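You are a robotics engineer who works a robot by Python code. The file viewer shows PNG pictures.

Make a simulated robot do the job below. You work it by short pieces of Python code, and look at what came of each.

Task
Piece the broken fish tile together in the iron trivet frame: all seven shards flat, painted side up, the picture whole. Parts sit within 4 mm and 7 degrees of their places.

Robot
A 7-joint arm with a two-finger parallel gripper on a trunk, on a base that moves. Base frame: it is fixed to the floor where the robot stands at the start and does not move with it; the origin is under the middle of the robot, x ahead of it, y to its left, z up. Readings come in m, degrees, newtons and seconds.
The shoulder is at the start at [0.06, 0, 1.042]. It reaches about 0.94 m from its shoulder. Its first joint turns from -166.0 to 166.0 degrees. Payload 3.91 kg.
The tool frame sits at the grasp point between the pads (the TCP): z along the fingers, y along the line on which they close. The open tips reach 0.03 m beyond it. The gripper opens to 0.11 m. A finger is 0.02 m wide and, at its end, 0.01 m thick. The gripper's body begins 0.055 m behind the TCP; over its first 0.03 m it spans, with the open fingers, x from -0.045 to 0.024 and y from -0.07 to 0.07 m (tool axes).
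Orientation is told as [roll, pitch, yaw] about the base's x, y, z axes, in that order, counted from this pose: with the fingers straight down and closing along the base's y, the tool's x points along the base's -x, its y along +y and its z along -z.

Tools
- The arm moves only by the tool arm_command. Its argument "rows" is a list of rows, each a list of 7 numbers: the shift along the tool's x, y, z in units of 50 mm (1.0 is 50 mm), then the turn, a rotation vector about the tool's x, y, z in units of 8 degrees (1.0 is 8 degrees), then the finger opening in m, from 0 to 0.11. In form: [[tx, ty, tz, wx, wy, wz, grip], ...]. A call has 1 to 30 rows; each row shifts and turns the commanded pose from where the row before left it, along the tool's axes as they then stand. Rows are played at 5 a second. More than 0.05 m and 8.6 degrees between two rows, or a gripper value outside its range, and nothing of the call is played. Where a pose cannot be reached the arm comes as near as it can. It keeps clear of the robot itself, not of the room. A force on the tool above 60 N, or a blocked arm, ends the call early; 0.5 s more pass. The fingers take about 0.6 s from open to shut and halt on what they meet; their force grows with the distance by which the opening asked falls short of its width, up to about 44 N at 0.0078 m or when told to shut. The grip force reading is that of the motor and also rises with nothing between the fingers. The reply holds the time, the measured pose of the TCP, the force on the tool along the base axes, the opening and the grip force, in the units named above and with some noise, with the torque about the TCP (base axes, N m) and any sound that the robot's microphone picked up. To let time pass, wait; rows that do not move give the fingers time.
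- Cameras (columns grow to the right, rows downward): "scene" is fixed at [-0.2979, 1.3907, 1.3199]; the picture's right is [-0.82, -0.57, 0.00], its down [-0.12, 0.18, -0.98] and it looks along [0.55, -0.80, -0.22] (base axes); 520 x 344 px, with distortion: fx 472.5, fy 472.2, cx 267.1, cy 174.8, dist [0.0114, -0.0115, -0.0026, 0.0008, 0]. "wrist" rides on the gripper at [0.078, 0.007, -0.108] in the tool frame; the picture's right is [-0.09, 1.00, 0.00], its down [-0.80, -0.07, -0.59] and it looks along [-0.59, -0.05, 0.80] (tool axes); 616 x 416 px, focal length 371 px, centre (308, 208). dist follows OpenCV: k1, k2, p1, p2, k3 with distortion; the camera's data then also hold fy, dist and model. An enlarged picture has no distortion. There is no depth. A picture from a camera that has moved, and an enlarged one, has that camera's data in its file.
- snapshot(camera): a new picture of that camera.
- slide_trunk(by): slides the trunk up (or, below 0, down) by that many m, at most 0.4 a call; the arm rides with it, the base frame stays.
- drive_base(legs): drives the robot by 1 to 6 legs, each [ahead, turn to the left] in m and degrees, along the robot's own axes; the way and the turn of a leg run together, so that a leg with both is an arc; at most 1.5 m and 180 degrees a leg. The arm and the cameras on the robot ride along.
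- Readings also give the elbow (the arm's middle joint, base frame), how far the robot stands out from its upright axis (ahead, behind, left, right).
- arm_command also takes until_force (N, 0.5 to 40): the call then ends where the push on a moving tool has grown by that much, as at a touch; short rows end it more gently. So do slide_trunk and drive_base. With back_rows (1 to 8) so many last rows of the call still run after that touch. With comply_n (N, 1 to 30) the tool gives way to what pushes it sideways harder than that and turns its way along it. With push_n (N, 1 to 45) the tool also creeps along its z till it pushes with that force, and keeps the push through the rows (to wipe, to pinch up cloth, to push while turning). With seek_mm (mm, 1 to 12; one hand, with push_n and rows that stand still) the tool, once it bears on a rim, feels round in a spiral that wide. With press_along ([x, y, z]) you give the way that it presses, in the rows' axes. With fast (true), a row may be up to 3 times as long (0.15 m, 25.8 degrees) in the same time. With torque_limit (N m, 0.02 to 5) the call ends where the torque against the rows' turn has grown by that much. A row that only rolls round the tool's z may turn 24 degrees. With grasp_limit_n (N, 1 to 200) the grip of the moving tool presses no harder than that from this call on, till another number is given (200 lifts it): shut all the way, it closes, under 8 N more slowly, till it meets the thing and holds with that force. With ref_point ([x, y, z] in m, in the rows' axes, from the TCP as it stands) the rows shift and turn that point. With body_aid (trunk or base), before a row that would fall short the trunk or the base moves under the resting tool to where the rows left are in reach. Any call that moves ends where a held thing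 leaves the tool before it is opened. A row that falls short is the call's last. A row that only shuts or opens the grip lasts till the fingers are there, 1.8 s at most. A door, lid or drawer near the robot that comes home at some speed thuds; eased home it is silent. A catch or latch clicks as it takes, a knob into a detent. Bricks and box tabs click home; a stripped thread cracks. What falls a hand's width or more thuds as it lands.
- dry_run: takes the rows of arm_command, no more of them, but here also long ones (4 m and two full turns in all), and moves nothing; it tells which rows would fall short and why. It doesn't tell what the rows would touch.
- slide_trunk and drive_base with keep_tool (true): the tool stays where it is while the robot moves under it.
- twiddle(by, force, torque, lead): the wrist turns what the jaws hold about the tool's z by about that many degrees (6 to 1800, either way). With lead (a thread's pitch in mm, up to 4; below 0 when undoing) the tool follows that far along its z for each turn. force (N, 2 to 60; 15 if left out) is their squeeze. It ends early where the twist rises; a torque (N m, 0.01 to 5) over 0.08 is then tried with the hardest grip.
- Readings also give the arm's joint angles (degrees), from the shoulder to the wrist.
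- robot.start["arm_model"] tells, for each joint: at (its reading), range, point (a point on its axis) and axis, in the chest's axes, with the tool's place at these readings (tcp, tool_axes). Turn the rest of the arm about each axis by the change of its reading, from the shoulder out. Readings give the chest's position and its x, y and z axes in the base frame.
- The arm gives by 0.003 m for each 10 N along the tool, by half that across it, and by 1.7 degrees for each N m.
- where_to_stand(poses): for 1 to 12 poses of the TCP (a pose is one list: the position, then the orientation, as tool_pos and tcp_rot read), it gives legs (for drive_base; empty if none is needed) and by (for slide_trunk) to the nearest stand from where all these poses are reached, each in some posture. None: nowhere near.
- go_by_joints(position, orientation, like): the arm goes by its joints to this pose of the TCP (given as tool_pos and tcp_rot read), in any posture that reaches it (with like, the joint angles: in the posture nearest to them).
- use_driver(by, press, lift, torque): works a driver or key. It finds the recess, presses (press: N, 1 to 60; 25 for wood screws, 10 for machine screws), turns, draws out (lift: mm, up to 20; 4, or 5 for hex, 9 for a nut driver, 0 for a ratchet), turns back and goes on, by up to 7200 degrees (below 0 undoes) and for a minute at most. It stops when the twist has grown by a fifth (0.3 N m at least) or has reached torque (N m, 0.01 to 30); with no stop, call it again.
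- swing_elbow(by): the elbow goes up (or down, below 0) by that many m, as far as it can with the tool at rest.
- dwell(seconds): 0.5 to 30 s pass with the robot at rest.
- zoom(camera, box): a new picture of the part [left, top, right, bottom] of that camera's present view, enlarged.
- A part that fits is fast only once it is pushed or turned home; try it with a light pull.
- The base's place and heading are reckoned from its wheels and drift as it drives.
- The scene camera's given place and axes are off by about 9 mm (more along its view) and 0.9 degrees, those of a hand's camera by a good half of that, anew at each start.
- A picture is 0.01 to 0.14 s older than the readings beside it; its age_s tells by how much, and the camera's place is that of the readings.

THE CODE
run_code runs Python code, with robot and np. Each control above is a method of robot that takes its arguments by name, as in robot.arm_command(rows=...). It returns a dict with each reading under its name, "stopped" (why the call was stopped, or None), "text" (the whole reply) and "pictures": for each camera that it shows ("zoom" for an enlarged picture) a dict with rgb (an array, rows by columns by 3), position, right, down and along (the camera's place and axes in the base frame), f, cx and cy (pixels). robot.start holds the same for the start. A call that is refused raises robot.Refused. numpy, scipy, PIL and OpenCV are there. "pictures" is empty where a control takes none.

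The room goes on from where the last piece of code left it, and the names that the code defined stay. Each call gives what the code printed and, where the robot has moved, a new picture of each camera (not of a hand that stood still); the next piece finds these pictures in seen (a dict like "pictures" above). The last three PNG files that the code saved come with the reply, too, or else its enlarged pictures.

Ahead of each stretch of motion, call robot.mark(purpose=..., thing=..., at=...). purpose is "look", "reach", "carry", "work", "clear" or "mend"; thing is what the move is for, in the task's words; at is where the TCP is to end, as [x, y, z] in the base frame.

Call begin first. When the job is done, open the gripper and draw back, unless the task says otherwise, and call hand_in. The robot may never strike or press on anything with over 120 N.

Request:
begin()

```text
The code runs in /workdir/runs/start0.
time_s: 0.0
tool_pos: [0.2505, -0.2425, 1.0631]
tcp_rot: [0.0, 0.0, 0.0]
wrist_force: [0.2, -0.1, -0.6]
torque: [0.0, 0.01, 0.01]
gripper_width: 0.1099
finger_force: 0.1
joint angles: [4.6, -9.5, -42.8, 129.1, -7.6, 58.2, -43.0]
elbow: [0.0223, -0.0233, 1.4225]
trunk travel left (down, up): [-0.487, 0.123]
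robot x, y, heading: [0.0001, -0.0002, -0.0]
stands out: [0.308, 0.25, 0.258, 0.313]
chest position: [0.0003, -0.0012, 1.0431]
chest axes: [[1.0, 0.0, 0.0], [0.0, 1.0, 0.0], [0.0, 0.0, 1.0]]
at 0 s; pictures: scene, wrist
```

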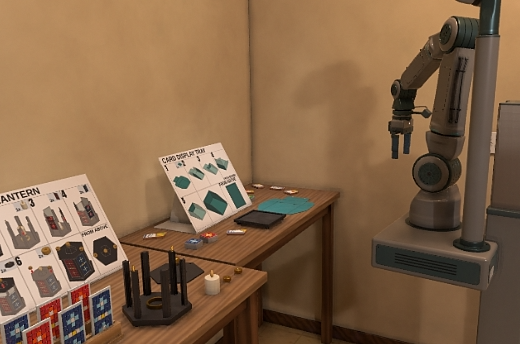

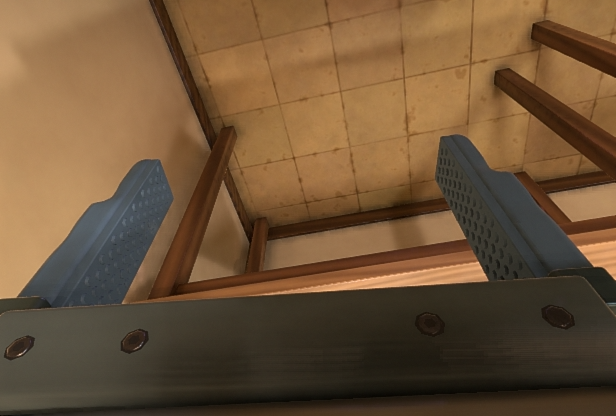

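```python
print(robot.start.keys())
for k,v in robot.start.items():
    if k!='pictures': print(k, v)
for c,p in robot.start['pictures'].items():
    print(c,{k:v for k,v in p.items() if k!='rgb'})
z=robot.zoom(camera='scene', box=[130,130,350,276])
z2=robot.zoom(camera='scene', box=[220,170,340,250])
z3=robot.zoom(camera='scene', box=[135,200,255,280])
print({k:v for k,v in z['pictures']['zoom'].items() if k!='rgb'}, z['pictures']['zoom']['rgb'].shape)
```

```text
dict_keys(['stopped', 'text', 'time_s', 'tool_pos', 'tcp_rot', 'wrist_force', 'torque', 'gripper_width', 'finger_force', 'joint angles', 'elbow', 'trunk travel left (down, up)', 'robot x, y, heading', 'stands out', 'chest position', 'chest axes', 'pictures', 'arm_model'])
stopped None
text time_s: 0.0
tool_pos: [0.2505, -0.2425, 1.0631]
tcp_rot: [0.0, 0.0, 0.0]
wrist_force: [0.2, -0.1, -0.6]
torque: [0.0, 0.01, 0.01]
gripper_width: 0.1099
finger_force: 0.1
joint angles: [4.6, -9.5, -42.8, 129.1, -7.6, 58.2, -43.0]
elbow: [0.0223, -0.0233, 1.4225]
trunk travel left (down, up): [-0.487, 0.123]
robot x, y, heading: [0.0001, -0.0002, -0.0]
stands out: [0.308, 0.25, 0.258, 0.313]
chest position: [0.0003, -0.0012, 1.0431]
chest axes: [[1.0, 0.0, 0.0], [0.0, 1.0, 0.0], [0.0, 0.0, 1.0]]
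time_s 0.0
tool_pos [0.2505, -0.2425, 1.0631]
tcp_rot [0.0, 0.0, 0.0]
wrist_force [0.2, -0.1, -0.6]
torque [0.0, 0.01, 0.01]
gripper_width 0.1099
finger_force 0.1
joint angles [4.6, -9.5, -42.8, 129.1, -7.6, 58.2, -43.0]
elbow [0.0223, -0.0233, 1.4225]
trunk travel left (down, up) [-0.487, 0.123]
robot x, y, heading [0.0001, -0.0002, -0.0]
stands out [0.308, 0.25, 0.258, 0.313]
chest position [0.0003, -0.0012, 1.0431]
chest axes [[1.0, 0.0, 0.0], [0.0, 1.0, 0.0], [0.0, 0.0, 1.0]]
arm_model {'at': [4.63, -9.53, -42.85, 129.07, -7.61, 58.18, -43.05], 'range': [[-164.0, 164.0], [-84.0, 118.0], [-147.0, 147.0], [2.0, 147.0], [-164.0, 164.0], [-115.0, 115.0], [-172.0, 172.0]], 'point': [[0.06, 0.0, -0.1599], [0.06, 0.0, 0.0001], [0.0412, 0.0015, 0.1125], [0.0225, -0.0228, 0.3794], [0.103, -0.1049, 0.3522], [0.2508, -0.2429, 0.2267], [0.2508, -0.2429, 0.1567]], 'axis': [[0.0, 0.0, -1.0], [0.0808, 0.9967, 0.0], [-0.165, 0.0134, 0.9862], [0.7277, 0.6766, 0.1126], [0.6209, -0.58, -0.5274], [0.6827, 0.7307, 0.0], [-0.0001, 0.0001, -1.0]], 'slides': [False, False, False, False, False, False, False], 'tcp': [0.2508, -0.2429, 0.0217], 'tool_axes': [[-1.0, 0.0001, 0.0001], [0.0001, 1.0, 0.0001], [-0.0001, 0.0001, -1.0]]}
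scene {'position': array([-0.2979,  1.3907,  1.3199]), 'right': array([-0.8239, -0.5668,  0.    ]), 'down': array([-0.1247,  0.1813, -0.9755]), 'along': array([ 0.5529, -0.8037, -0.22  ]), 'f': 472.5, 'cx': 267.1, 'cy': 174.8, 'fy': 472.2, 'dist': array([ 0.0114, -0.0115, -0.0026,  0.0008,  0.    ]), 'model': 'radial', 'age_s': 0.042}
wrist {'position': array([ 0.1744, -0.2362,  1.1728]), 'right': array([0.0883, 0.9961, 0.0013]), 'down': array([ 0.8006, -0.0718,  0.5948]), 'along': array([ 0.5926, -0.0515, -0.8039]), 'f': 371.2, 'cx': 308.0, 'cy': 208.0, 'age_s': 0.043}
{'position': array([-0.2979,  1.3907,  1.3199]), 'right': array([-0.8239, -0.5668,  0.    ]), 'down': array([-0.1247,  0.1813, -0.9755]), 'along': array([ 0.5529, -0.8037, -0.22  ]), 'f': 1116.4, 'cx': 324.1, 'cy': 106.3, 'age_s': 0.042} (347, 520, 3)
at 0 s; pictures: 002_zoom.png, 003_zoom.png, 004_zoom.png
```

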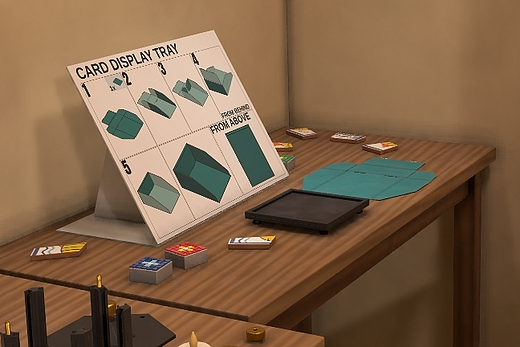

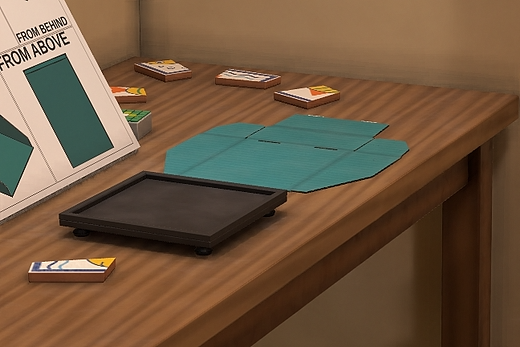

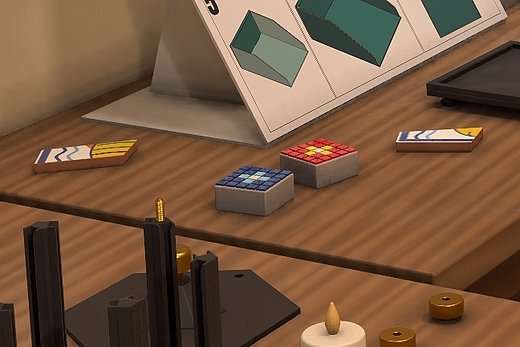

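```python
import cv2
from PIL import Image
def ray(p,u,v):
    if 'dist' in p and p.get('dist') is not None:
        K=np.array([[p['f'],0,p['cx']],[0,p.get('fy',p['f']),p['cy']],[0,0,1]])
        x,y=cv2.undistortPoints(np.array([[[u,v]]],float),K,np.array(p['dist'],float))[0,0]
    else:
        x=(u-p['cx'])/p['f']; y=(v-p['cy'])/p['f']
    return np.array(p['right'])*x+np.array(p['down'])*y+np.array(p['along'])
def hit(p,u,v,z):
    d=ray(p,u,v); o=np.array(p['position']); return o+d*(z-o[2])/d[2]
sc=robot.start['pictures']['scene']
for zt in (0.70,0.75,0.8):
    print(zt)
    for n,(u,v) in dict(frame=(260,218),s1=(236,232),s2=(154,236),s3=(258,186),s4=(277,188),s5=(291,192),s6=(249,192),tc=(339,192),tnear=(240,266),card1=(198,232),card2=(252,203),wall=(252,182)).items():
        print('  ',n,hit(sc,u,v,zt).round(3))
za=robot.zoom(camera='scene', box=[230,170,310,223])
zb=robot.zoom(camera='scene', box=[130,200,210,253])
zc=robot.zoom(camera='scene', box=[200,150,400,344])
```

```text
0.7
   frame [ 0.812 -0.17   0.7  ]
   s1 [0.787 0.027 0.7  ]
   s2 [1.015 0.238 0.7  ]
   s3 [ 1.145 -0.62   0.7  ]
   s4 [ 1.036 -0.641  0.7  ]
   s5 [ 0.931 -0.612  0.7  ]
   s6 [ 1.109 -0.49   0.7  ]
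   tc [ 0.728 -0.752  0.7  ]
   tnear [0.576 0.274 0.7  ]
   card1 [0.908 0.11  0.7  ]
   card2 [ 0.976 -0.335  0.7  ]
   wall [ 1.226 -0.675  0.7  ]
0.75
   frame [ 0.723 -0.044  0.75 ]
   s1 [0.7   0.137 0.75 ]
   s2 [0.909 0.331 0.75 ]
   s3 [ 1.028 -0.457  0.75 ]
   s4 [ 0.929 -0.477  0.75 ]
   s5 [ 0.832 -0.451  0.75 ]
   s6 [ 0.995 -0.338  0.75 ]
   tc [ 0.645 -0.579  0.75 ]
   tnear [0.506 0.364 0.75 ]
   card1 [0.811 0.214 0.75 ]
   card2 [ 0.873 -0.196  0.75 ]
   wall [ 1.103 -0.509  0.75 ]
0.8
   frame [0.633 0.082 0.8  ]
   s1 [0.612 0.247 0.8  ]
   s2 [0.803 0.424 0.8  ]
   s3 [ 0.912 -0.295  0.8  ]
   s4 [ 0.821 -0.313  0.8  ]
   s5 [ 0.733 -0.289  0.8  ]
   s6 [ 0.882 -0.187  0.8  ]
   tc [ 0.563 -0.406  0.8  ]
   tnear [0.435 0.454 0.8  ]
   card1 [0.714 0.317 0.8  ]
   card2 [ 0.77  -0.057  0.8  ]
   wall [ 0.98  -0.342  0.8  ]
at 0 s; pictures: 005_zoom.png, 006_zoom.png, 007_zoom.png
```

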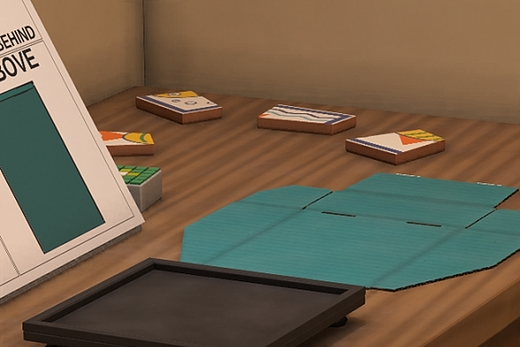

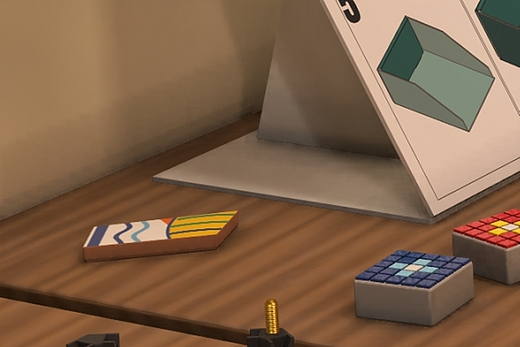

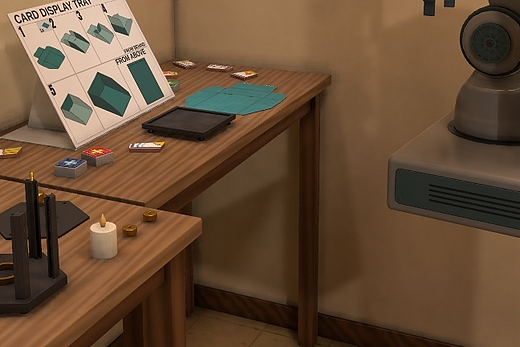

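```python
wr=robot.start['pictures']['wrist']
Image.fromarray(wr['rgb']).resize((1232,832),Image.LANCZOS).save('w0.png')
Image.fromarray(sc['rgb']).crop((100,120,400,344)).resize((1200,896),Image.LANCZOS).save('s0.png')
for n,(u,v) in dict(l1=(228,128),l2=(260,220),l3=(502,75),l4=(538,30)).items():
    print(n,hit(wr,u,v,0).round(3))
```

```text
l1 [ 0.679 -0.552  0.   ]
l2 [ 1.082 -0.509  0.   ]
l3 [0.58  0.335 0.   ]
l4 [0.458 0.411 0.   ]
at 0 s; pictures: w0.png, s0.png
```

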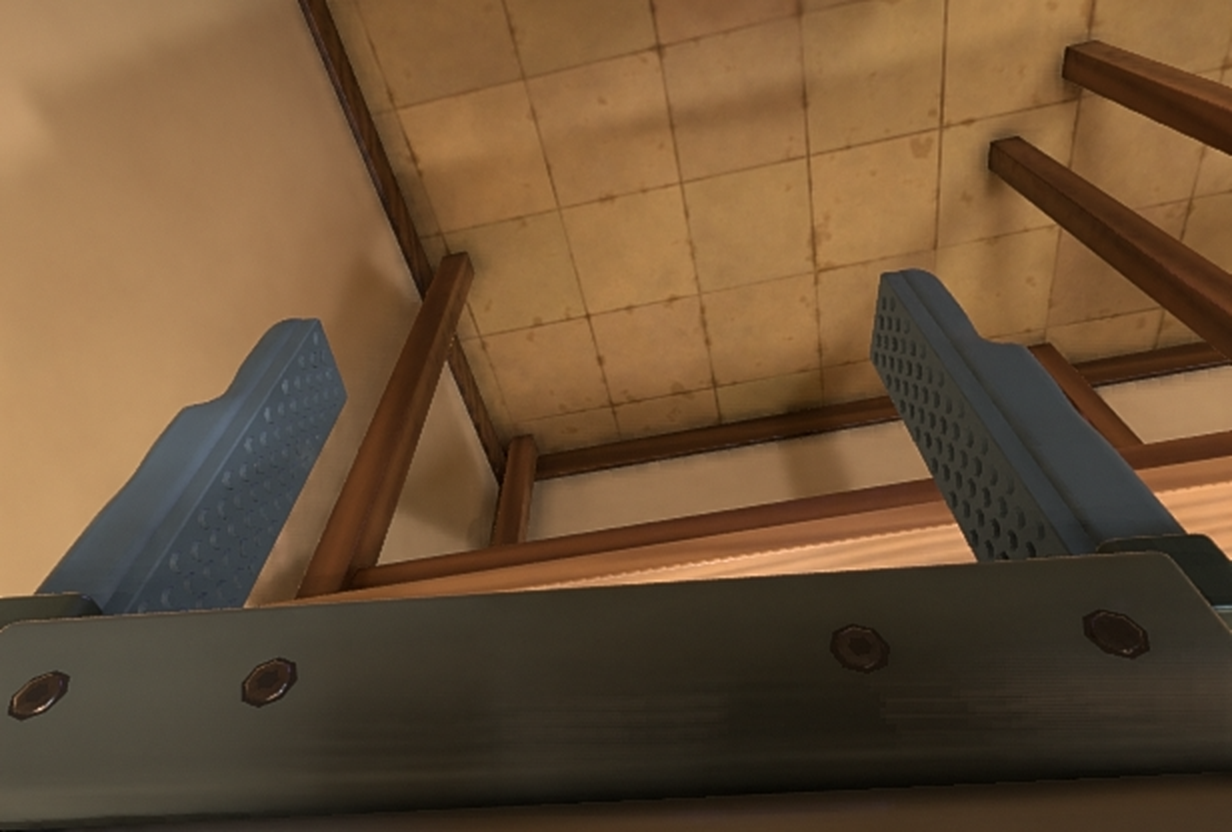

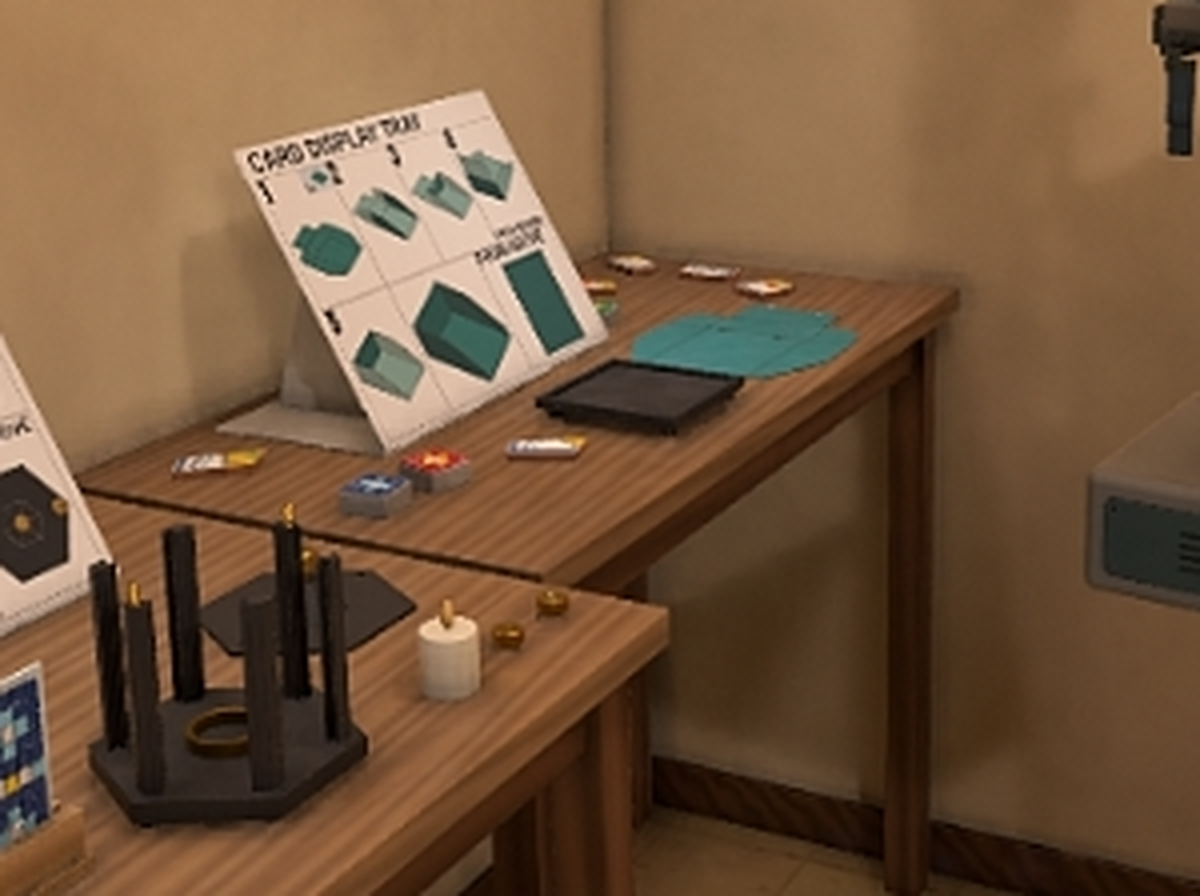

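```python
def plane(p,a,b):
    n=np.cross(ray(p,*a),ray(p,*b)); n/=np.linalg.norm(n); return n, n@p['position']
n1,d1=plane(wr,(350,285),(615,243.5))
for (u,v) in [(100+540/4,120+578/4),(100+958/4,120+288/4)]:
    r=ray(sc,u,v); t=(d1-n1@sc['position'])/(n1@r); print(sc['position']+t*r)
zt=0.76
for n,(u,v) in dict(f1=(100+537/4,120+403/4),f2=(100+676/4,120+418/4),f3=(100+745/4,120+378/4),f4=(100+615/4,120+360/4)).items():
    print(n,hit(sc,u,v,zt+0.02).round(3))
for n,(u,v) in dict(s1=(236,231),s2=(154,235),s3=(258,185.5),s4=(277,187.5),s5=(291,191),s6=(249,191)).items():
    print(n,hit(sc,u,v,zt+0.01).round(3))
A=hit(sc,100+388/4,120+450/4,zt);B=hit(sc,100+607/4,120+335/4,zt);print(A,B, hit(sc,100+215/4,120+430/4,zt))
# card top: point along the ray, behind the foot
u_=(B-A)/np.linalg.norm(B-A)
r=ray(sc,100+234/4,120+150/4); t=(u_@A-u_@sc['position'])/(u_@r); print('cardtop',sc['position']+t*r)
r=ray(sc,100+483/4,120+91/4); t=(u_@B-u_@sc['position'])/(u_@r); print('cardtop',sc['position']+t*r)
print('wall corner',hit(sc,100+608/4,120+250/4,zt))
```

```text
[ 1.87922857 -1.32752602 -0.18875787]
[ 4.5439555  -8.74679326 -1.61141802]
f1 [0.727 0.111 0.78 ]
f2 [0.6   0.074 0.78 ]
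f3 [ 0.612 -0.06   0.78 ]
f4 [ 0.748 -0.037  0.78 ]
s1 [0.671 0.173 0.77 ]
s2 [0.874 0.362 0.77 ]
s3 [ 0.988 -0.401  0.77 ]
s4 [ 0.891 -0.42   0.77 ]
s5 [ 0.802 -0.402  0.77 ]
s6 [ 0.961 -0.292  0.77 ]
[0.79097834 0.24009246 0.76      ] [ 0.84661512 -0.15823534  0.76      ] [0.95554861 0.28919353 0.76      ]
cardtop [0.94235059 0.26123551 1.01362611]
cardtop [ 0.99290686 -0.13780191  1.01064731]
wall corner [ 1.0719911 -0.4667376  0.76     ]
at 0 s; pictures: none, as the robot has not moved
```

```python
from scipy.spatial.transform import Rotation as Rot, Slerp
R0=np.diag([-1.,1,-1])
def Rof(rpy): return Rot.from_euler('xyz',rpy,degrees=True).as_matrix()@R0
def rpyof(R): return Rot.from_matrix(R@R0.T).as_euler('xyz',degrees=True)
S=dict(p=np.array(robot.start['tool_pos'],float),R=Rof(robot.start['tcp_rot']),g=0.11,last=robot.start)
def rows_from(p,R,poses):
    rows=[]
    for (q,Q,g) in poses:
        t=R.T@(q-p)/0.05; w=Rot.from_matrix(R.T@Q).as_rotvec(degrees=True)/8
        rows.append([*map(float,t),*map(float,w),float(g)]); p,R=q,Q
    return rows
def path(wps,step=0.04,rstep=7.5,blend=0.04,ease=True,start=None):
    """wps: list of (pos,[roll,pitch,yaw],grip); yaw is taken unwrapped; corners are rounded"""
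    p0,e0,g0 = start if start is not None else (S['p'],S.get('e',rpyof(S['R'])),S['g'])
    X=np.array([[*p0,*e0,g0]]+[[*w[0],*w[1],w[2]] for w in wps],float)
    def L(a,b): return max(np.linalg.norm(b[:3]-a[:3])/step,np.linalg.norm(b[3:6]-a[3:6])/rstep,1e-6)
    pts=[X[0]]
    for i in range(1,len(X)-1):
        la=np.linalg.norm(X[i,:3]-X[i-1,:3]); lb=np.linalg.norm(X[i+1,:3]-X[i,:3])
        fa=min(0.5,blend/max(la,1e-6)); fb=min(0.5,blend/max(lb,1e-6))
        a=X[i]+(X[i-1]-X[i])*fa; b=X[i]+(X[i+1]-X[i])*fb
        for t in np.linspace(0,1,12): pts.append((1-t)**2*a+2*t*(1-t)*X[i]+t*t*b)
    pts.append(X[-1]); pts=np.array(pts)
    s=np.r_[0,np.cumsum([L(pts[i],pts[i+1]) for i in range(len(pts)-1)])]
    if ease:
        n=max(2,int(np.ceil(s[-1]+1.3)))
        while True:
            w=np.ones(n); w[0]=0.55; w[-1]=0.4
            if n>3: w[-2]=0.75
            if s[-1]/w.sum()<=1.0: break
            n+=1
    else:
        n=max(1,int(np.ceil(s[-1]))); w=np.ones(n)
    ss=np.cumsum(w)/w.sum()*s[-1]
    Y=np.array([np.interp(ss,s,pts[:,k]) for k in range(7)]).T
    return [(y[:3],Rof(y[3:6]),min(0.11,max(0,y[6]))) for y in Y],X[-1]
def brief(r):
    print({k:r[k] for k in ['stopped','time_s','tool_pos','tcp_rot','wrist_force','gripper_width','finger_force','joint angles','elbow'] if k in r})
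LOG=[]
def go(wps,dry=False,hold=0,step=0.04,rstep=7.5,blend=0.04,ease=True,**kw):
    poses,Xe=path(wps,step,rstep,blend,ease)
    poses=poses+[poses[-1]]*hold
    rows=rows_from(S['p'],S['R'],poses)
    if dry:
        print(len(rows),'rows'); r=robot.dry_run(rows=rows[:30]); print(r['text']); return r
    for i in range(0,len(rows),30):
        r=robot.arm_command(rows=rows[i:i+30],**kw)
        if r['stopped']: break
    S['last']=r; LOG.append(r)
    if r['stopped']:
        S['p']=np.array(r['tool_pos'],float); S['R']=Rof(r['tcp_rot'])
        e=np.array(r['tcp_rot'],float); e[2]+=360*np.round((Xe[5]-e[2])/360); S['e']=e; S['g']=Xe[6]
    else:
        S['p']=Xe[:3].copy(); S['e']=Xe[3:6].copy(); S['R']=Rof(Xe[3:6]); S['g']=Xe[6]
    brief(r); return r
go([([0.58,-0.14,1.19],[0,0,8],0.11)],dry=True)
# platform geometry
for z in (0.78,0.8,0.82,0.84):
    print(z,hit(sc,437,228,z).round(3),hit(sc,373,239,z).round(3),hit(sc,490,262,z).round(3),hit(sc,410,212,z).round(3))
```

```text
11 rows
every row is in reach
0.78 [ 0.1   -0.223  0.78 ] [0.24  0.004 0.78 ] [-0.106 -0.007  0.78 ] [ 0.237 -0.355  0.78 ]
0.8 [ 0.085 -0.163  0.8  ] [0.22  0.055 0.8  ] [-0.113  0.044  0.8  ] [ 0.217 -0.291  0.8  ]
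0.82 [ 0.07  -0.103  0.82 ] [0.2   0.107 0.82 ] [-0.121  0.096  0.82 ] [ 0.197 -0.226  0.82 ]
0.84 [ 0.055 -0.044  0.84 ] [0.18  0.158 0.84 ] [-0.128  0.148  0.84 ] [ 0.177 -0.161  0.84 ]
at 0 s; pictures: scene, wrist
```

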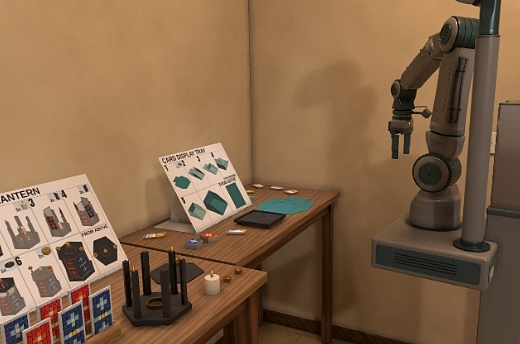

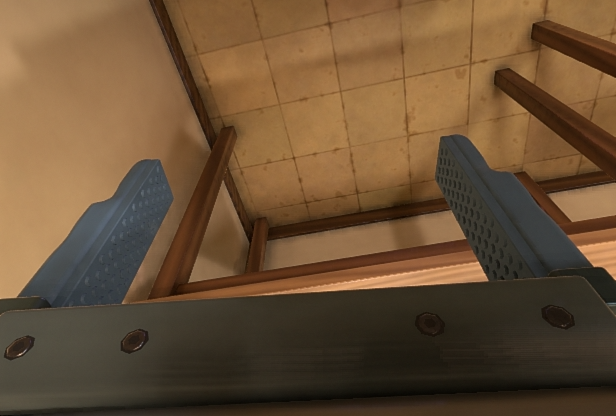

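```python
Rt=Rof(robot.start['tcp_rot']); pt=np.array(robot.start['tool_pos'])
CAMp=Rt.T@(wr['position']-pt); CAMR=Rt.T@np.array([wr['right'],wr['down'],wr['along']]).T
print(CAMp,CAMR)
def camat(p,rpy):
    R=Rof(rpy); C=R@CAMR
    return dict(position=np.array(p)+R@CAMp,right=C[:,0],down=C[:,1],along=C[:,2],f=371.2,cx=308.,cy=208.)
def proj(c,P):
    P=np.atleast_2d(P)-c['position']; z=P@c['along']
    return np.c_[c['f']*(P@c['right'])/z+c['cx'],c['f']*(P@c['down'])/z+c['cy']]
T=np.array([[0.62,-0.09,.77],[0.62,0.05,.77],[0.76,-0.07,.77],[0.75,0.08,.77],[0.68,0.155,.76],[0.89,0.345,.76],[1.01,-0.43,.76],[0.91,-0.45,.76],[0.82,-0.43,.76],[0.98,-0.31,.76],[1.0,-0.23,.76]])
ims=[]
for p,e in [([0.58,-0.14,1.19],[0,0,8]),([0.60,-0.12,1.2],[0,-8,5]),([0.64,-0.14,1.18],[0,-8,3]),([0.62,-0.14,1.2],[0,-4,5])]:
    im=wr['rgb'].copy()
    for u,v in proj(camat(p,e),T): cv2.circle(im,(int(u),int(v)),9,(0,255,0),1)
    ims.append(im); print(camat(p,e)['along'])
Image.fromarray(np.vstack([np.hstack(ims[:2]),np.hstack(ims[2:])])).save('a.png')
```

```text
[ 0.0761  0.0063 -0.1097] [[-0.0883 -0.8006 -0.5926]
 [ 0.9961 -0.0718 -0.0515]
 [-0.0013 -0.5948  0.8039]]
[ 0.59400027  0.03147517 -0.8039    ]
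[ 0.70054382  0.00959292 -0.71360252]
[ 0.70045185 -0.01486155 -0.71360252]
[ 0.64925929  0.00510611 -0.76060405]
at 0 s; pictures: a.png
```

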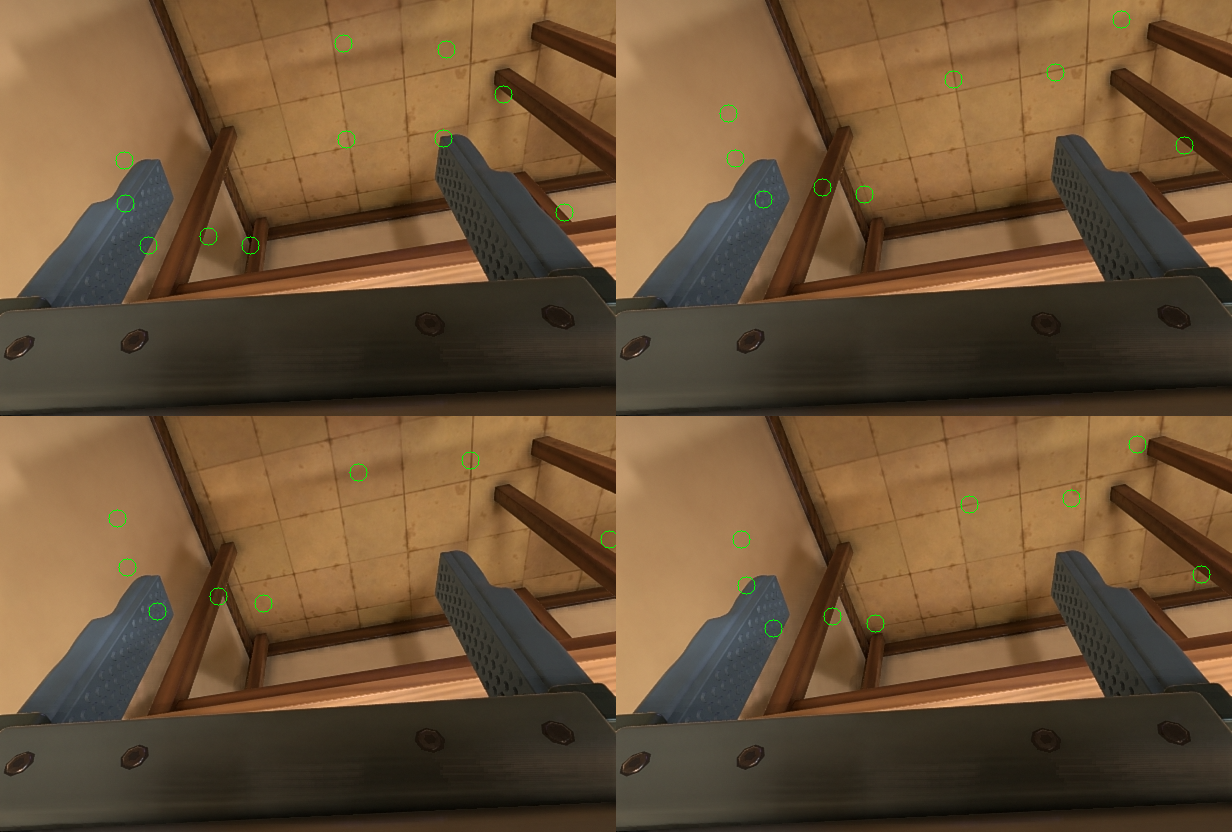

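```python
robot.mark(purpose='look',thing='shards and trivet frame',at=[0.58,-0.14,1.19])
r=go([([0.58,-0.14,1.19],[0,0,10],0.006)])
```

```text
{'stopped': None, 'time_s': 3.0, 'tool_pos': [0.5809, -0.1393, 1.1893], 'tcp_rot': [0.0, 0.3, 9.9], 'wrist_force': [0.1, -0.4, 0.1], 'gripper_width': 0.0061, 'finger_force': 0.1, 'joint angles': [-2.3, 25.7, -27.2, 68.8, 11.3, 88.3, -32.7], 'elbow': [0.254, -0.011, 1.3701]}
at 3 s; pictures: scene, wrist
```

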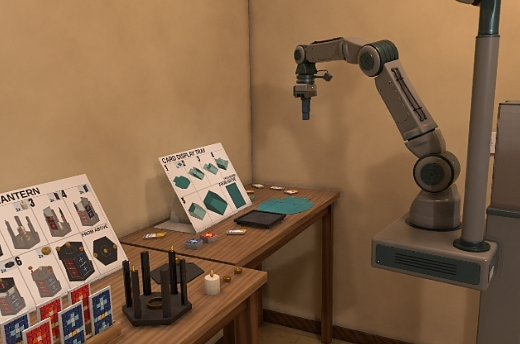

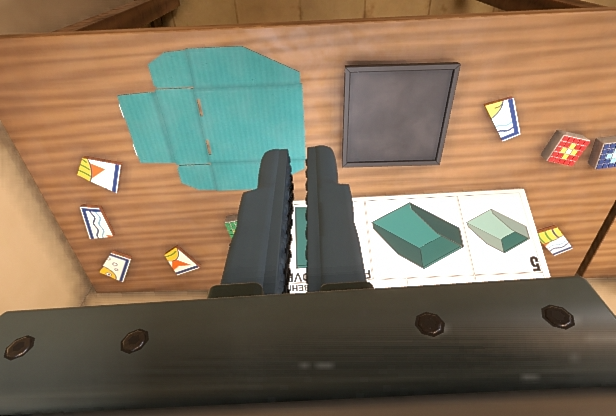

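```python
def zoomat(u,v,w=102,cam='wrist',h=None):
    W,H=(616,416) if cam=='wrist' else (520,344)
    h=h or w*H/W
    l=min(max(0,u-w/2),W-w); t=min(max(0,v-h/2),H-h)
    return robot.zoom(camera=cam,box=[int(round(l)),int(round(t)),int(round(l+w)),int(round(t+h))])['pictures']['zoom']
V1=dict(full=seen['wrist'],pose=(r['tool_pos'],r['tcp_rot']))
for n,(u,v) in dict(s1=(504,118),s2=(555,240),s3=(115,266),s4=(96,222),s5=(99,174),s6=(181,261),g=(225,240)).items():
    V1[n]=zoomat(u,v)
V1['frame']=zoomat(400,114,180)
for n,(u,v) in dict(fa=(360,80),fb=(440,78),fc=(360,150),fd=(428,150)).items(): V1[n]=zoomat(u,v)
print(V1['s1']['rgb'].shape,{k:v for k,v in V1['s1'].items() if k!='rgb'})
def tile(ims,nc):
    h=max(i.shape[0] for i in ims); w=max(i.shape[1] for i in ims)
    nr=-(-len(ims)//nc); o=np.zeros((nr*h,nc*w,3),np.uint8)
    for k,i in enumerate(ims): o[k//nc*h:k//nc*h+i.shape[0],k%nc*w:k%nc*w+i.shape[1]]=i
    return o
Image.fromarray(tile([V1[n]['rgb'] for n in ['s1','s2','s3','s4']],2)).save('a.png')
Image.fromarray(tile([V1[n]['rgb'] for n in ['s5','s6','g','frame']],2)).save('b.png')
```

```text
(416, 616, 3) {'position': array([ 0.5037, -0.146 ,  1.2986]), 'right': array([-0.0838,  0.9964, -0.0012]), 'down': array([0.8035, 0.0682, 0.5914]), 'along': array([ 0.5894,  0.0486, -0.8064]), 'f': 2242.0, 'cx': -875.7, 'cy': 751.5, 'age_s': 0.057}
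at 3 s; pictures: a.png, b.png
```

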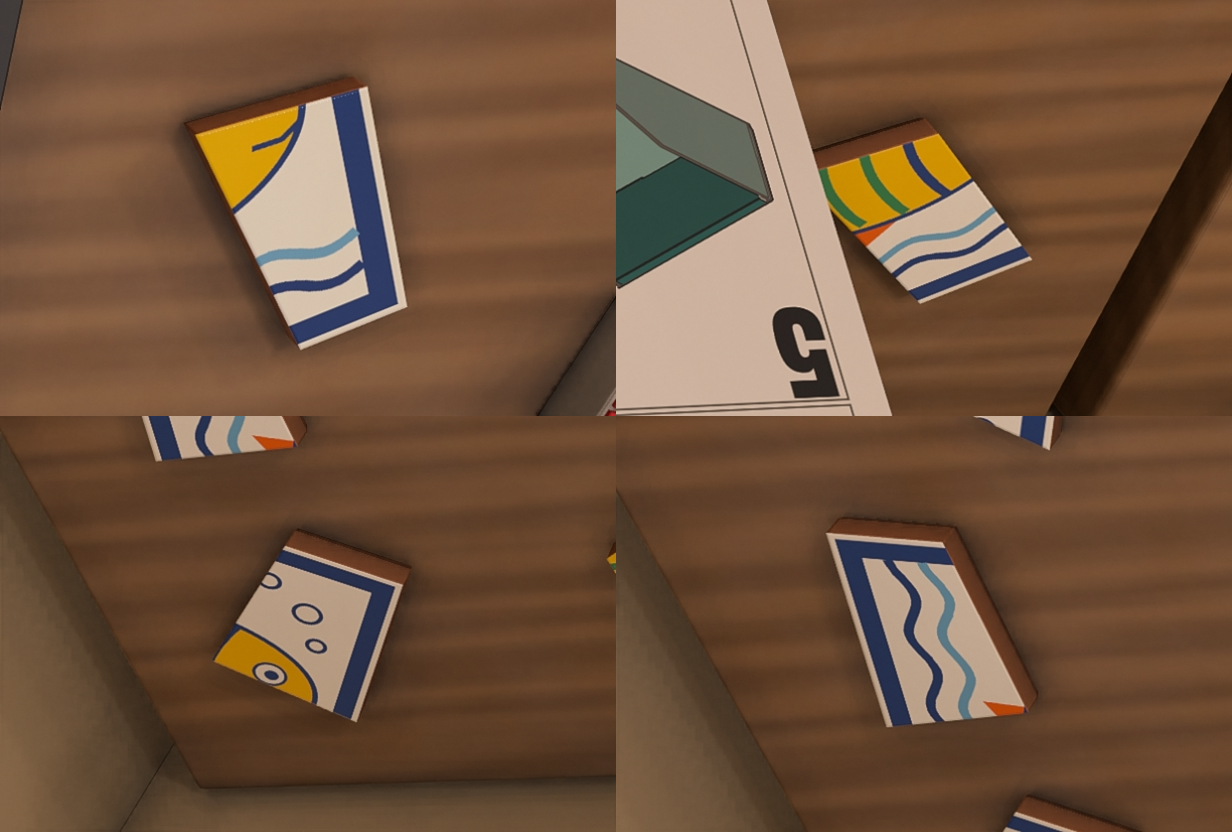

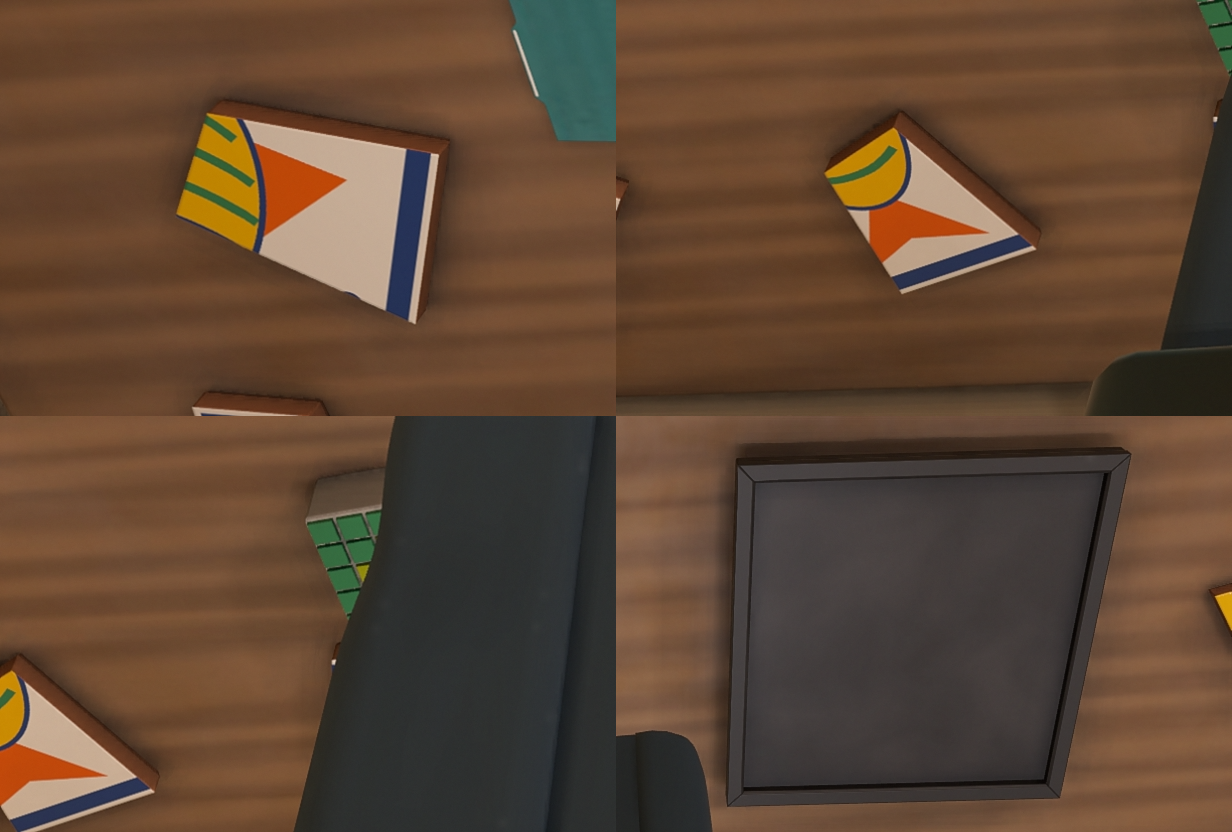

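```python
def tri(obs):
    A=np.zeros((3,3));b=np.zeros(3)
    for p,u,v in obs:
        d=ray(p,u,v); d/=np.linalg.norm(d); M=np.eye(3)-np.outer(d,d); A+=M; b+=M@p['position']
    X=np.linalg.solve(A,b)
    res=[np.linalg.norm(np.cross(X-p['position'],ray(p,u,v)/np.linalg.norm(ray(p,u,v)))) for p,u,v in obs]
    return X.round(4),np.round(res,4)
za_=za['pictures']['zoom']; zb_=zb['pictures']['zoom']; z2_=z2['pictures']['zoom']; z3_=z3['pictures']['zoom']
F=V1['frame']
for a,b in [((287,192),(737-616,462-416)),((211,239),(1131-616,454-416)),((58,215),(1060-616,797-416)),((143,171),(727-616,806-416))]:
    print(tri([(z2_,*a),(F,*b)]))
print('s1',tri([(z3_,(396),141),(V1['s1'],406,306)]),tri([(z3_,475,140),(V1['s1'],368,87)]))
print('s5',tri([(za_,346,140),(V1['s5'],416,323)]),tri([(za_,395,153),(V1['s5'],439,154)]),tri([(za_,445,139),(V1['s5'],207,113)]))
def rect(p,c,z,half=0.05,res=0.0002,yaw=0):
    n=int(2*half/res); g=(np.arange(n)-n/2+0.5)*res
    # picture up = +x (turned by yaw), picture left = +y
    a=np.radians(yaw); ex=np.array([np.cos(a),np.sin(a),0]); ey=np.array([-np.sin(a),np.cos(a),0])
    P=np.array([c[0],c[1],z])-g[:,None,None]*ex-g[None,:,None]*ey
    uv=proj(p,P.reshape(-1,3)).reshape(n,n,2).astype(np.float32)
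    return cv2.remap(p['rgb'],uv[...,0]-0.5,uv[...,1]-0.5,cv2.INTER_CUBIC)
C1=dict(s1=[(196,134),(368,87),(406,306),(300,349)],
 s2=[(322,134),(415,259),(304,303),(239,233)],
 s3=[(286,546-416),(402,585-416),(357,722-416),(214,661-416)],
 s4=[(827-616,533-416),(945-616,542-416),(1027-616,712-416),(887-616,727-416)],
 s5=[(207,113),(439,154),(416,323),(176,214)],
 s6=[(898-616,127),(1036-616,249),(902-616,293),(825-616,173)])
zt=0.765
ims=[]
for n in C1:
    P=np.array([hit(V1[n],u,v,zt) for u,v in C1[n]]); c=P.mean(0)
    print(n,c.round(3),[round(1000*np.linalg.norm(P[i]-P[i-1]),1) for i in range(1,len(P))]+[round(1000*np.linalg.norm(P[0]-P[-1]),1)])
    ims.append(rect(V1[n],c,zt,0.045,0.00022))
Image.fromarray(tile(ims,3)).save('a.png')
```

```text
(array([ 0.6373, -0.0869,  0.7713]), array([0.0073, 0.0073]))
(array([0.6175, 0.0663, 0.7758]), array([0.01, 0.01]))
(array([0.7684, 0.0815, 0.7762]), array([0.0128, 0.0128]))
(array([ 0.7891, -0.0712,  0.7727]), array([0.0119, 0.0119]))
s1 (array([0.7106, 0.1916, 0.7689]), array([0.0122, 0.0122])) (array([0.6564, 0.1586, 0.77  ]), array([0.012, 0.012]))
s5 (array([ 0.892 , -0.4591,  0.7463]), array([0.0103, 0.0103])) (array([ 0.8349, -0.4392,  0.7479]), array([0.0079, 0.0079])) (array([ 0.8299, -0.5025,  0.7447]), array([0.0072, 0.0072]))
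s1 [0.704 0.171 0.765] [np.float64(40.1), np.float64(64.1), np.float64(26.5), np.float64(72.3)]
s2 [0.939 0.369 0.765] [np.float64(72.1), np.float64(34.0), np.float64(44.5), np.float64(41.8)]
s3 [ 1.074 -0.488  0.765] [np.float64(37.1), np.float64(73.9), np.float64(49.6), np.float64(67.0)]
s4 [ 0.961 -0.5    0.765] [np.float64(33.9), np.float64(66.2), np.float64(46.4), np.float64(76.0)]
s5 [ 0.851 -0.467  0.765] [np.float64(60.0), np.float64(60.1), np.float64(66.4), np.float64(37.4)]
s6 [ 1.048 -0.358  0.765] [np.float64(65.0), np.float64(53.6), np.float64(57.5), np.float64(34.5)]
at 3 s; pictures: a.png
```

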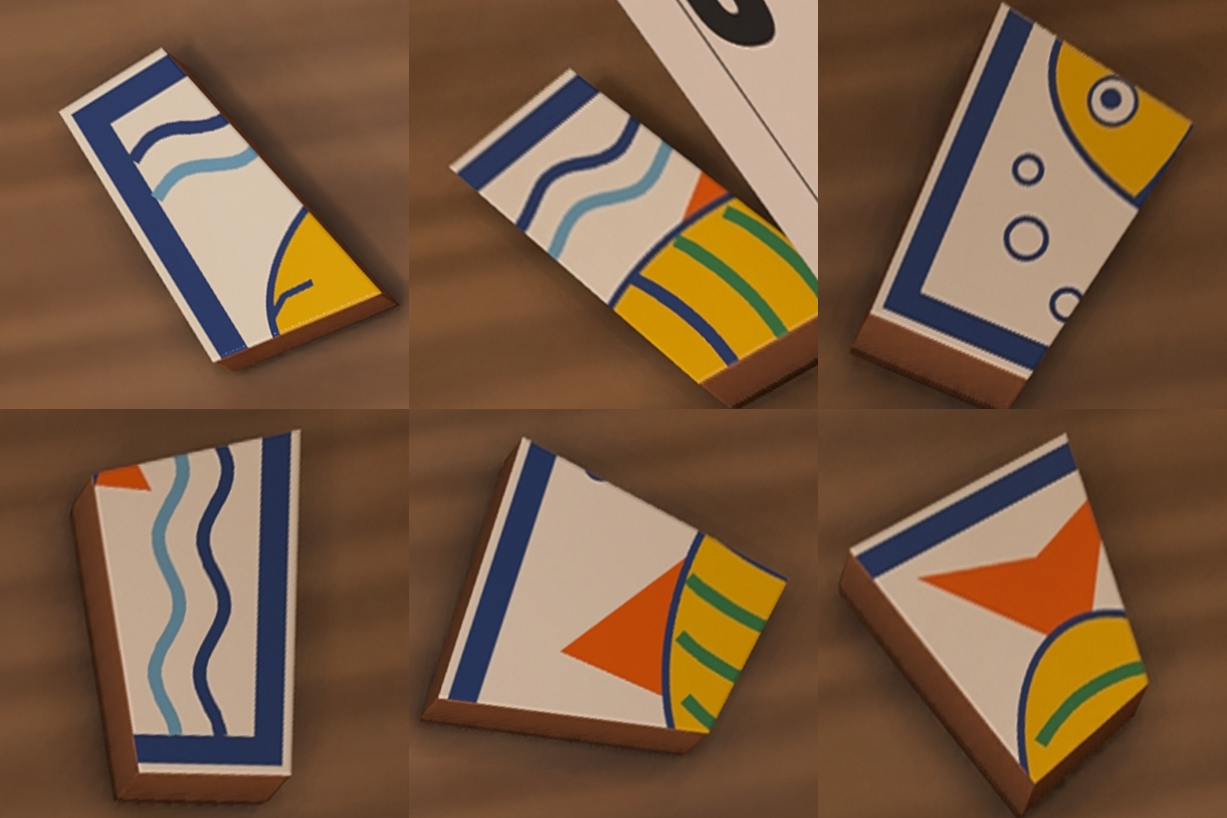

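```python
for i in range(4):
    q=robot.snapshot(camera='wrist'); p=q['pictures']['wrist']; print(q.keys() if i==0 else '',p['position'],p['along'],p['right'])
V1['ea']=zoomat(150,30); V1['eb']=zoomat(500,30)
Image.fromarray(tile([V1[n]['rgb'] for n in ['fa','fb','fc','fd']],2)).save('a.png')
Image.fromarray(tile([V1[n]['rgb'] for n in ['ea','eb']],2)).save('b.png')
V1['tips']=zoomat(298,170)
Image.fromarray(V1['tips']['rgb']).save('c.png')
```

```text
dict_keys(['stopped', 'text', 'taken', 'pictures']) [ 0.5037 -0.146   1.2986] [ 0.5894  0.0486 -0.8064] [-0.0838  0.9964 -0.0012]
 [ 0.5037 -0.146   1.2986] [ 0.5894  0.0486 -0.8064] [-0.0838  0.9964 -0.0012]
 [ 0.5037 -0.146   1.2986] [ 0.5894  0.0486 -0.8064] [-0.0838  0.9964 -0.0012]
 [ 0.5037 -0.146   1.2986] [ 0.5894  0.0486 -0.8064] [-0.0838  0.9964 -0.0012]
at 3 s; pictures: a.png, b.png, c.png
```

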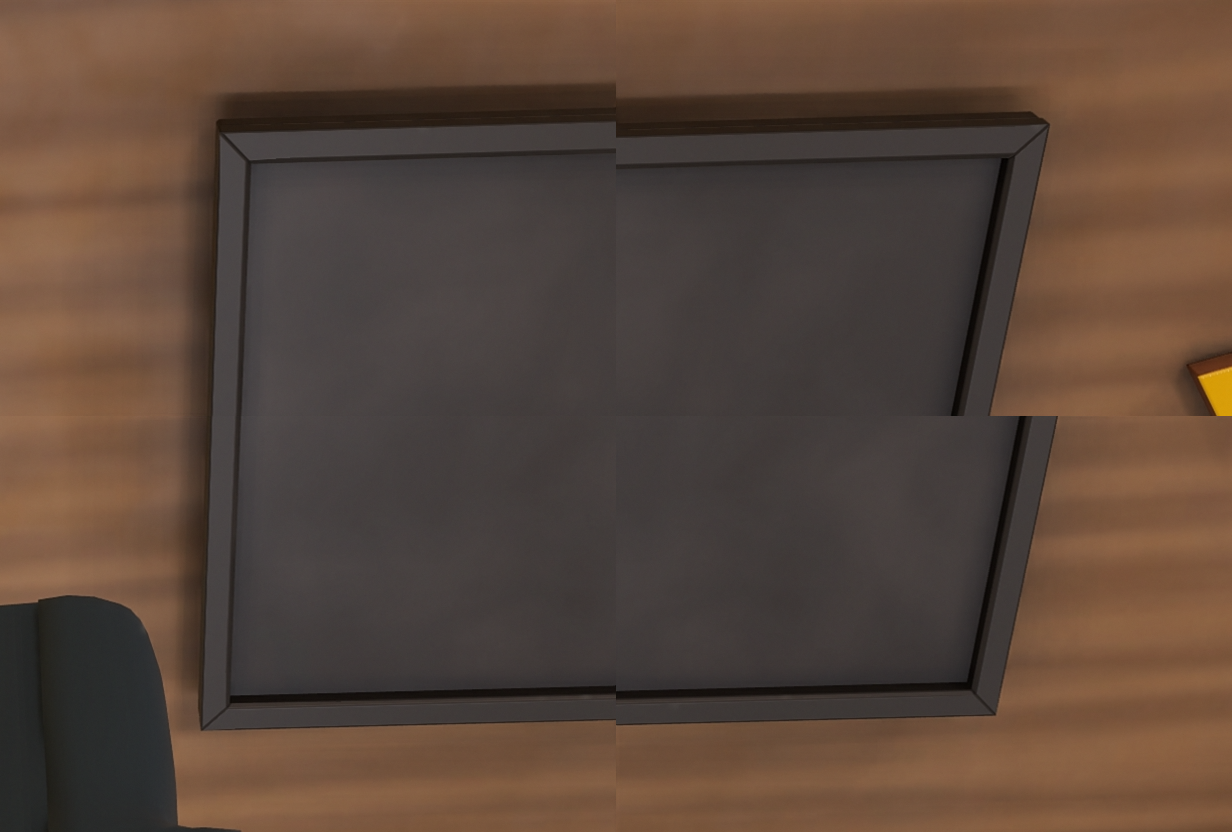

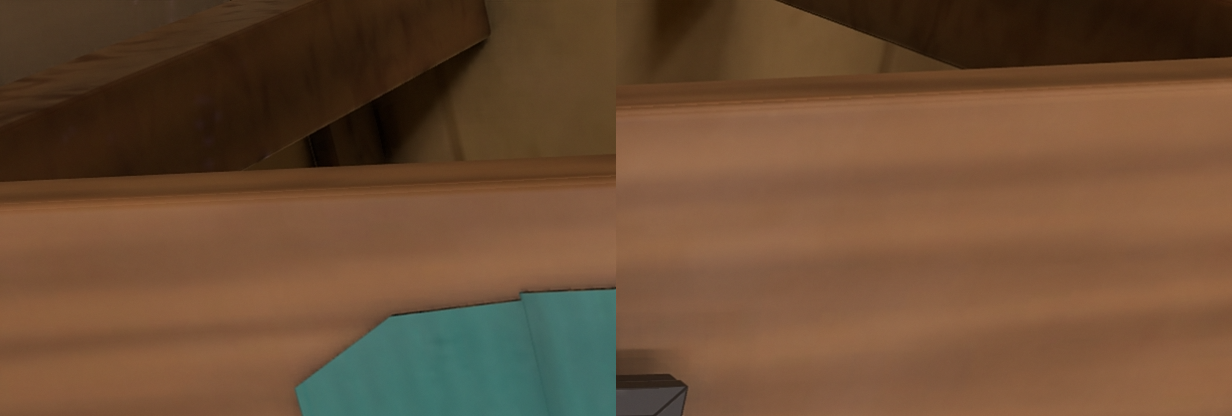

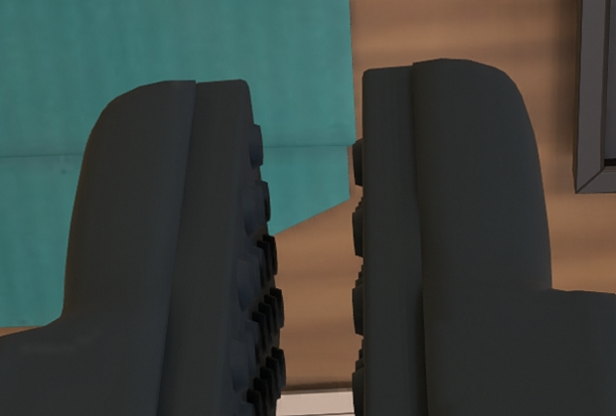

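```python
for p,(u,v) in [(V1['ea'],(300,200)),(V1['eb'],(300,98))]:
    r_=ray(p,u,v); t=(d1-n1@p['position'])/(n1@r_); print('edge',p['position']+t*r_)
def vlen(p,top,bot,ztop):
    P=hit(p,*top,ztop); d=ray(p,*bot); o=p['position']
    t=((P-o)[:2]@d[:2])/(d[:2]@d[:2]); return (ztop-(o+t*d)[2])*1000
zt=0.765
print('thick',vlen(V1['s1'],(196,134),(184,124),zt),vlen(V1['s3'],(286,130),(298,113),zt),vlen(V1['s3'],(402,169),(411,152),zt),vlen(V1['s6'],(282,127),(284,110),zt),vlen(V1['s5'],(207,113),(220,99),zt))
zf=0.777
FI=[hit(V1['fa'],249,162,zf),hit(V1['fb'],1013-616,157,zf),hit(V1['fd'],974-616,689-416,zf),hit(V1['fc'],230,703-416,zf)]
FO=[hit(V1['fa'],219,133,zf),hit(V1['fb'],1049-616,125,zf),hit(V1['fd'],996-616,715-416,zf),hit(V1['fc'],202,730-416,zf)]
print(np.round(FI,4),[round(1000*np.linalg.norm(FI[i]-FI[i-1]),1) for i in range(4)],[round(1000*np.linalg.norm(FO[i]-FO[i-1]),1) for i in range(4)])
print('rim depth',vlen(V1['fd'],(974-616,689-416),(969-616,682-416),zf),vlen(V1['fc'],(230,287),(231,279),zf))
print('yaw',[np.degrees(np.arctan2(*(FI[i]-FI[i-1])[1::-1])) for i in range(4)])
fl=V1['full']
for n,(u,v,z) in dict(s7=(230,245,zt),green=(227,222,0.775),wallcorner=(89,293,0.755),wallR=(0,120,.755),cardA=(525,188,.757),cardB=(300,202,.757),edgeL=(0,35,.755),edgeR=(615,11,.755),red=(569,150,.775),blue=(608,156,.775),gapA=(580,275,.755),gapB=(615,200,.755)).items(): print(n,hit(fl,u,v,z).round(3))
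```

```text
edge [ 0.61825758 -0.3367029   0.79563914]
edge [0.5637167  0.09393378 0.79033292]
thick 7.218489026306285 8.315179576011133 7.962906121009583 7.341528598369118 7.568391765519822
[[ 0.6498 -0.0761  0.777 ]
 [ 0.634   0.0657  0.777 ]
 [ 0.7746  0.0812  0.777 ]
 [ 0.7908 -0.0597  0.777 ]] [np.float64(142.0), np.float64(142.7), np.float64(141.5), np.float64(141.9)] [np.float64(156.6), np.float64(156.4), np.float64(156.4), np.float64(156.3)]
rim depth 4.0293029439602 4.088691976689152
yaw [np.float64(-173.37590783276931), np.float64(96.34823442998682), np.float64(6.28478440738324), np.float64(-83.45488045651939)]
s7 [ 0.994 -0.256  0.765]
green [ 0.93  -0.257  0.775]
wallcorner [ 1.171 -0.571  0.755]
wallR [ 0.773 -0.603  0.755]
cardA [0.825 0.259 0.757]
cardB [ 0.888 -0.129  0.757]
edgeL [ 0.647 -0.553  0.755]
edgeR [0.549 0.26  0.755]
red [0.739 0.284 0.775]
blue [0.744 0.351 0.775]
gapA [1.026 0.468 0.755]
gapB [0.837 0.431 0.755]
at 3 s; pictures: none, as the robot has not moved
```

```python
SC={}
for n,(u,v) in dict(a=(255,222),b=(272,195),c=(160,232),tip=(308,100),plat=(400,240),plat2=(470,255)).items(): SC[n]=zoomat(u,v,86,'scene')
up=lambda im,k=2: cv2.resize(im,None,fx=k,fy=k,interpolation=cv2.INTER_CUBIC)
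Image.fromarray(up(SC['a']['rgb'])).save('a.png')
Image.fromarray(up(SC['b']['rgb'])).save('b.png')
Image.fromarray(tile([SC[n]['rgb'] for n in ['c','tip','plat','plat2']],2)).save('c.png')
print(r['stands out'])
```

```text
[0.633, 0.25, 0.258, 0.258]
at 3 s; pictures: a.png, b.png, c.png
```

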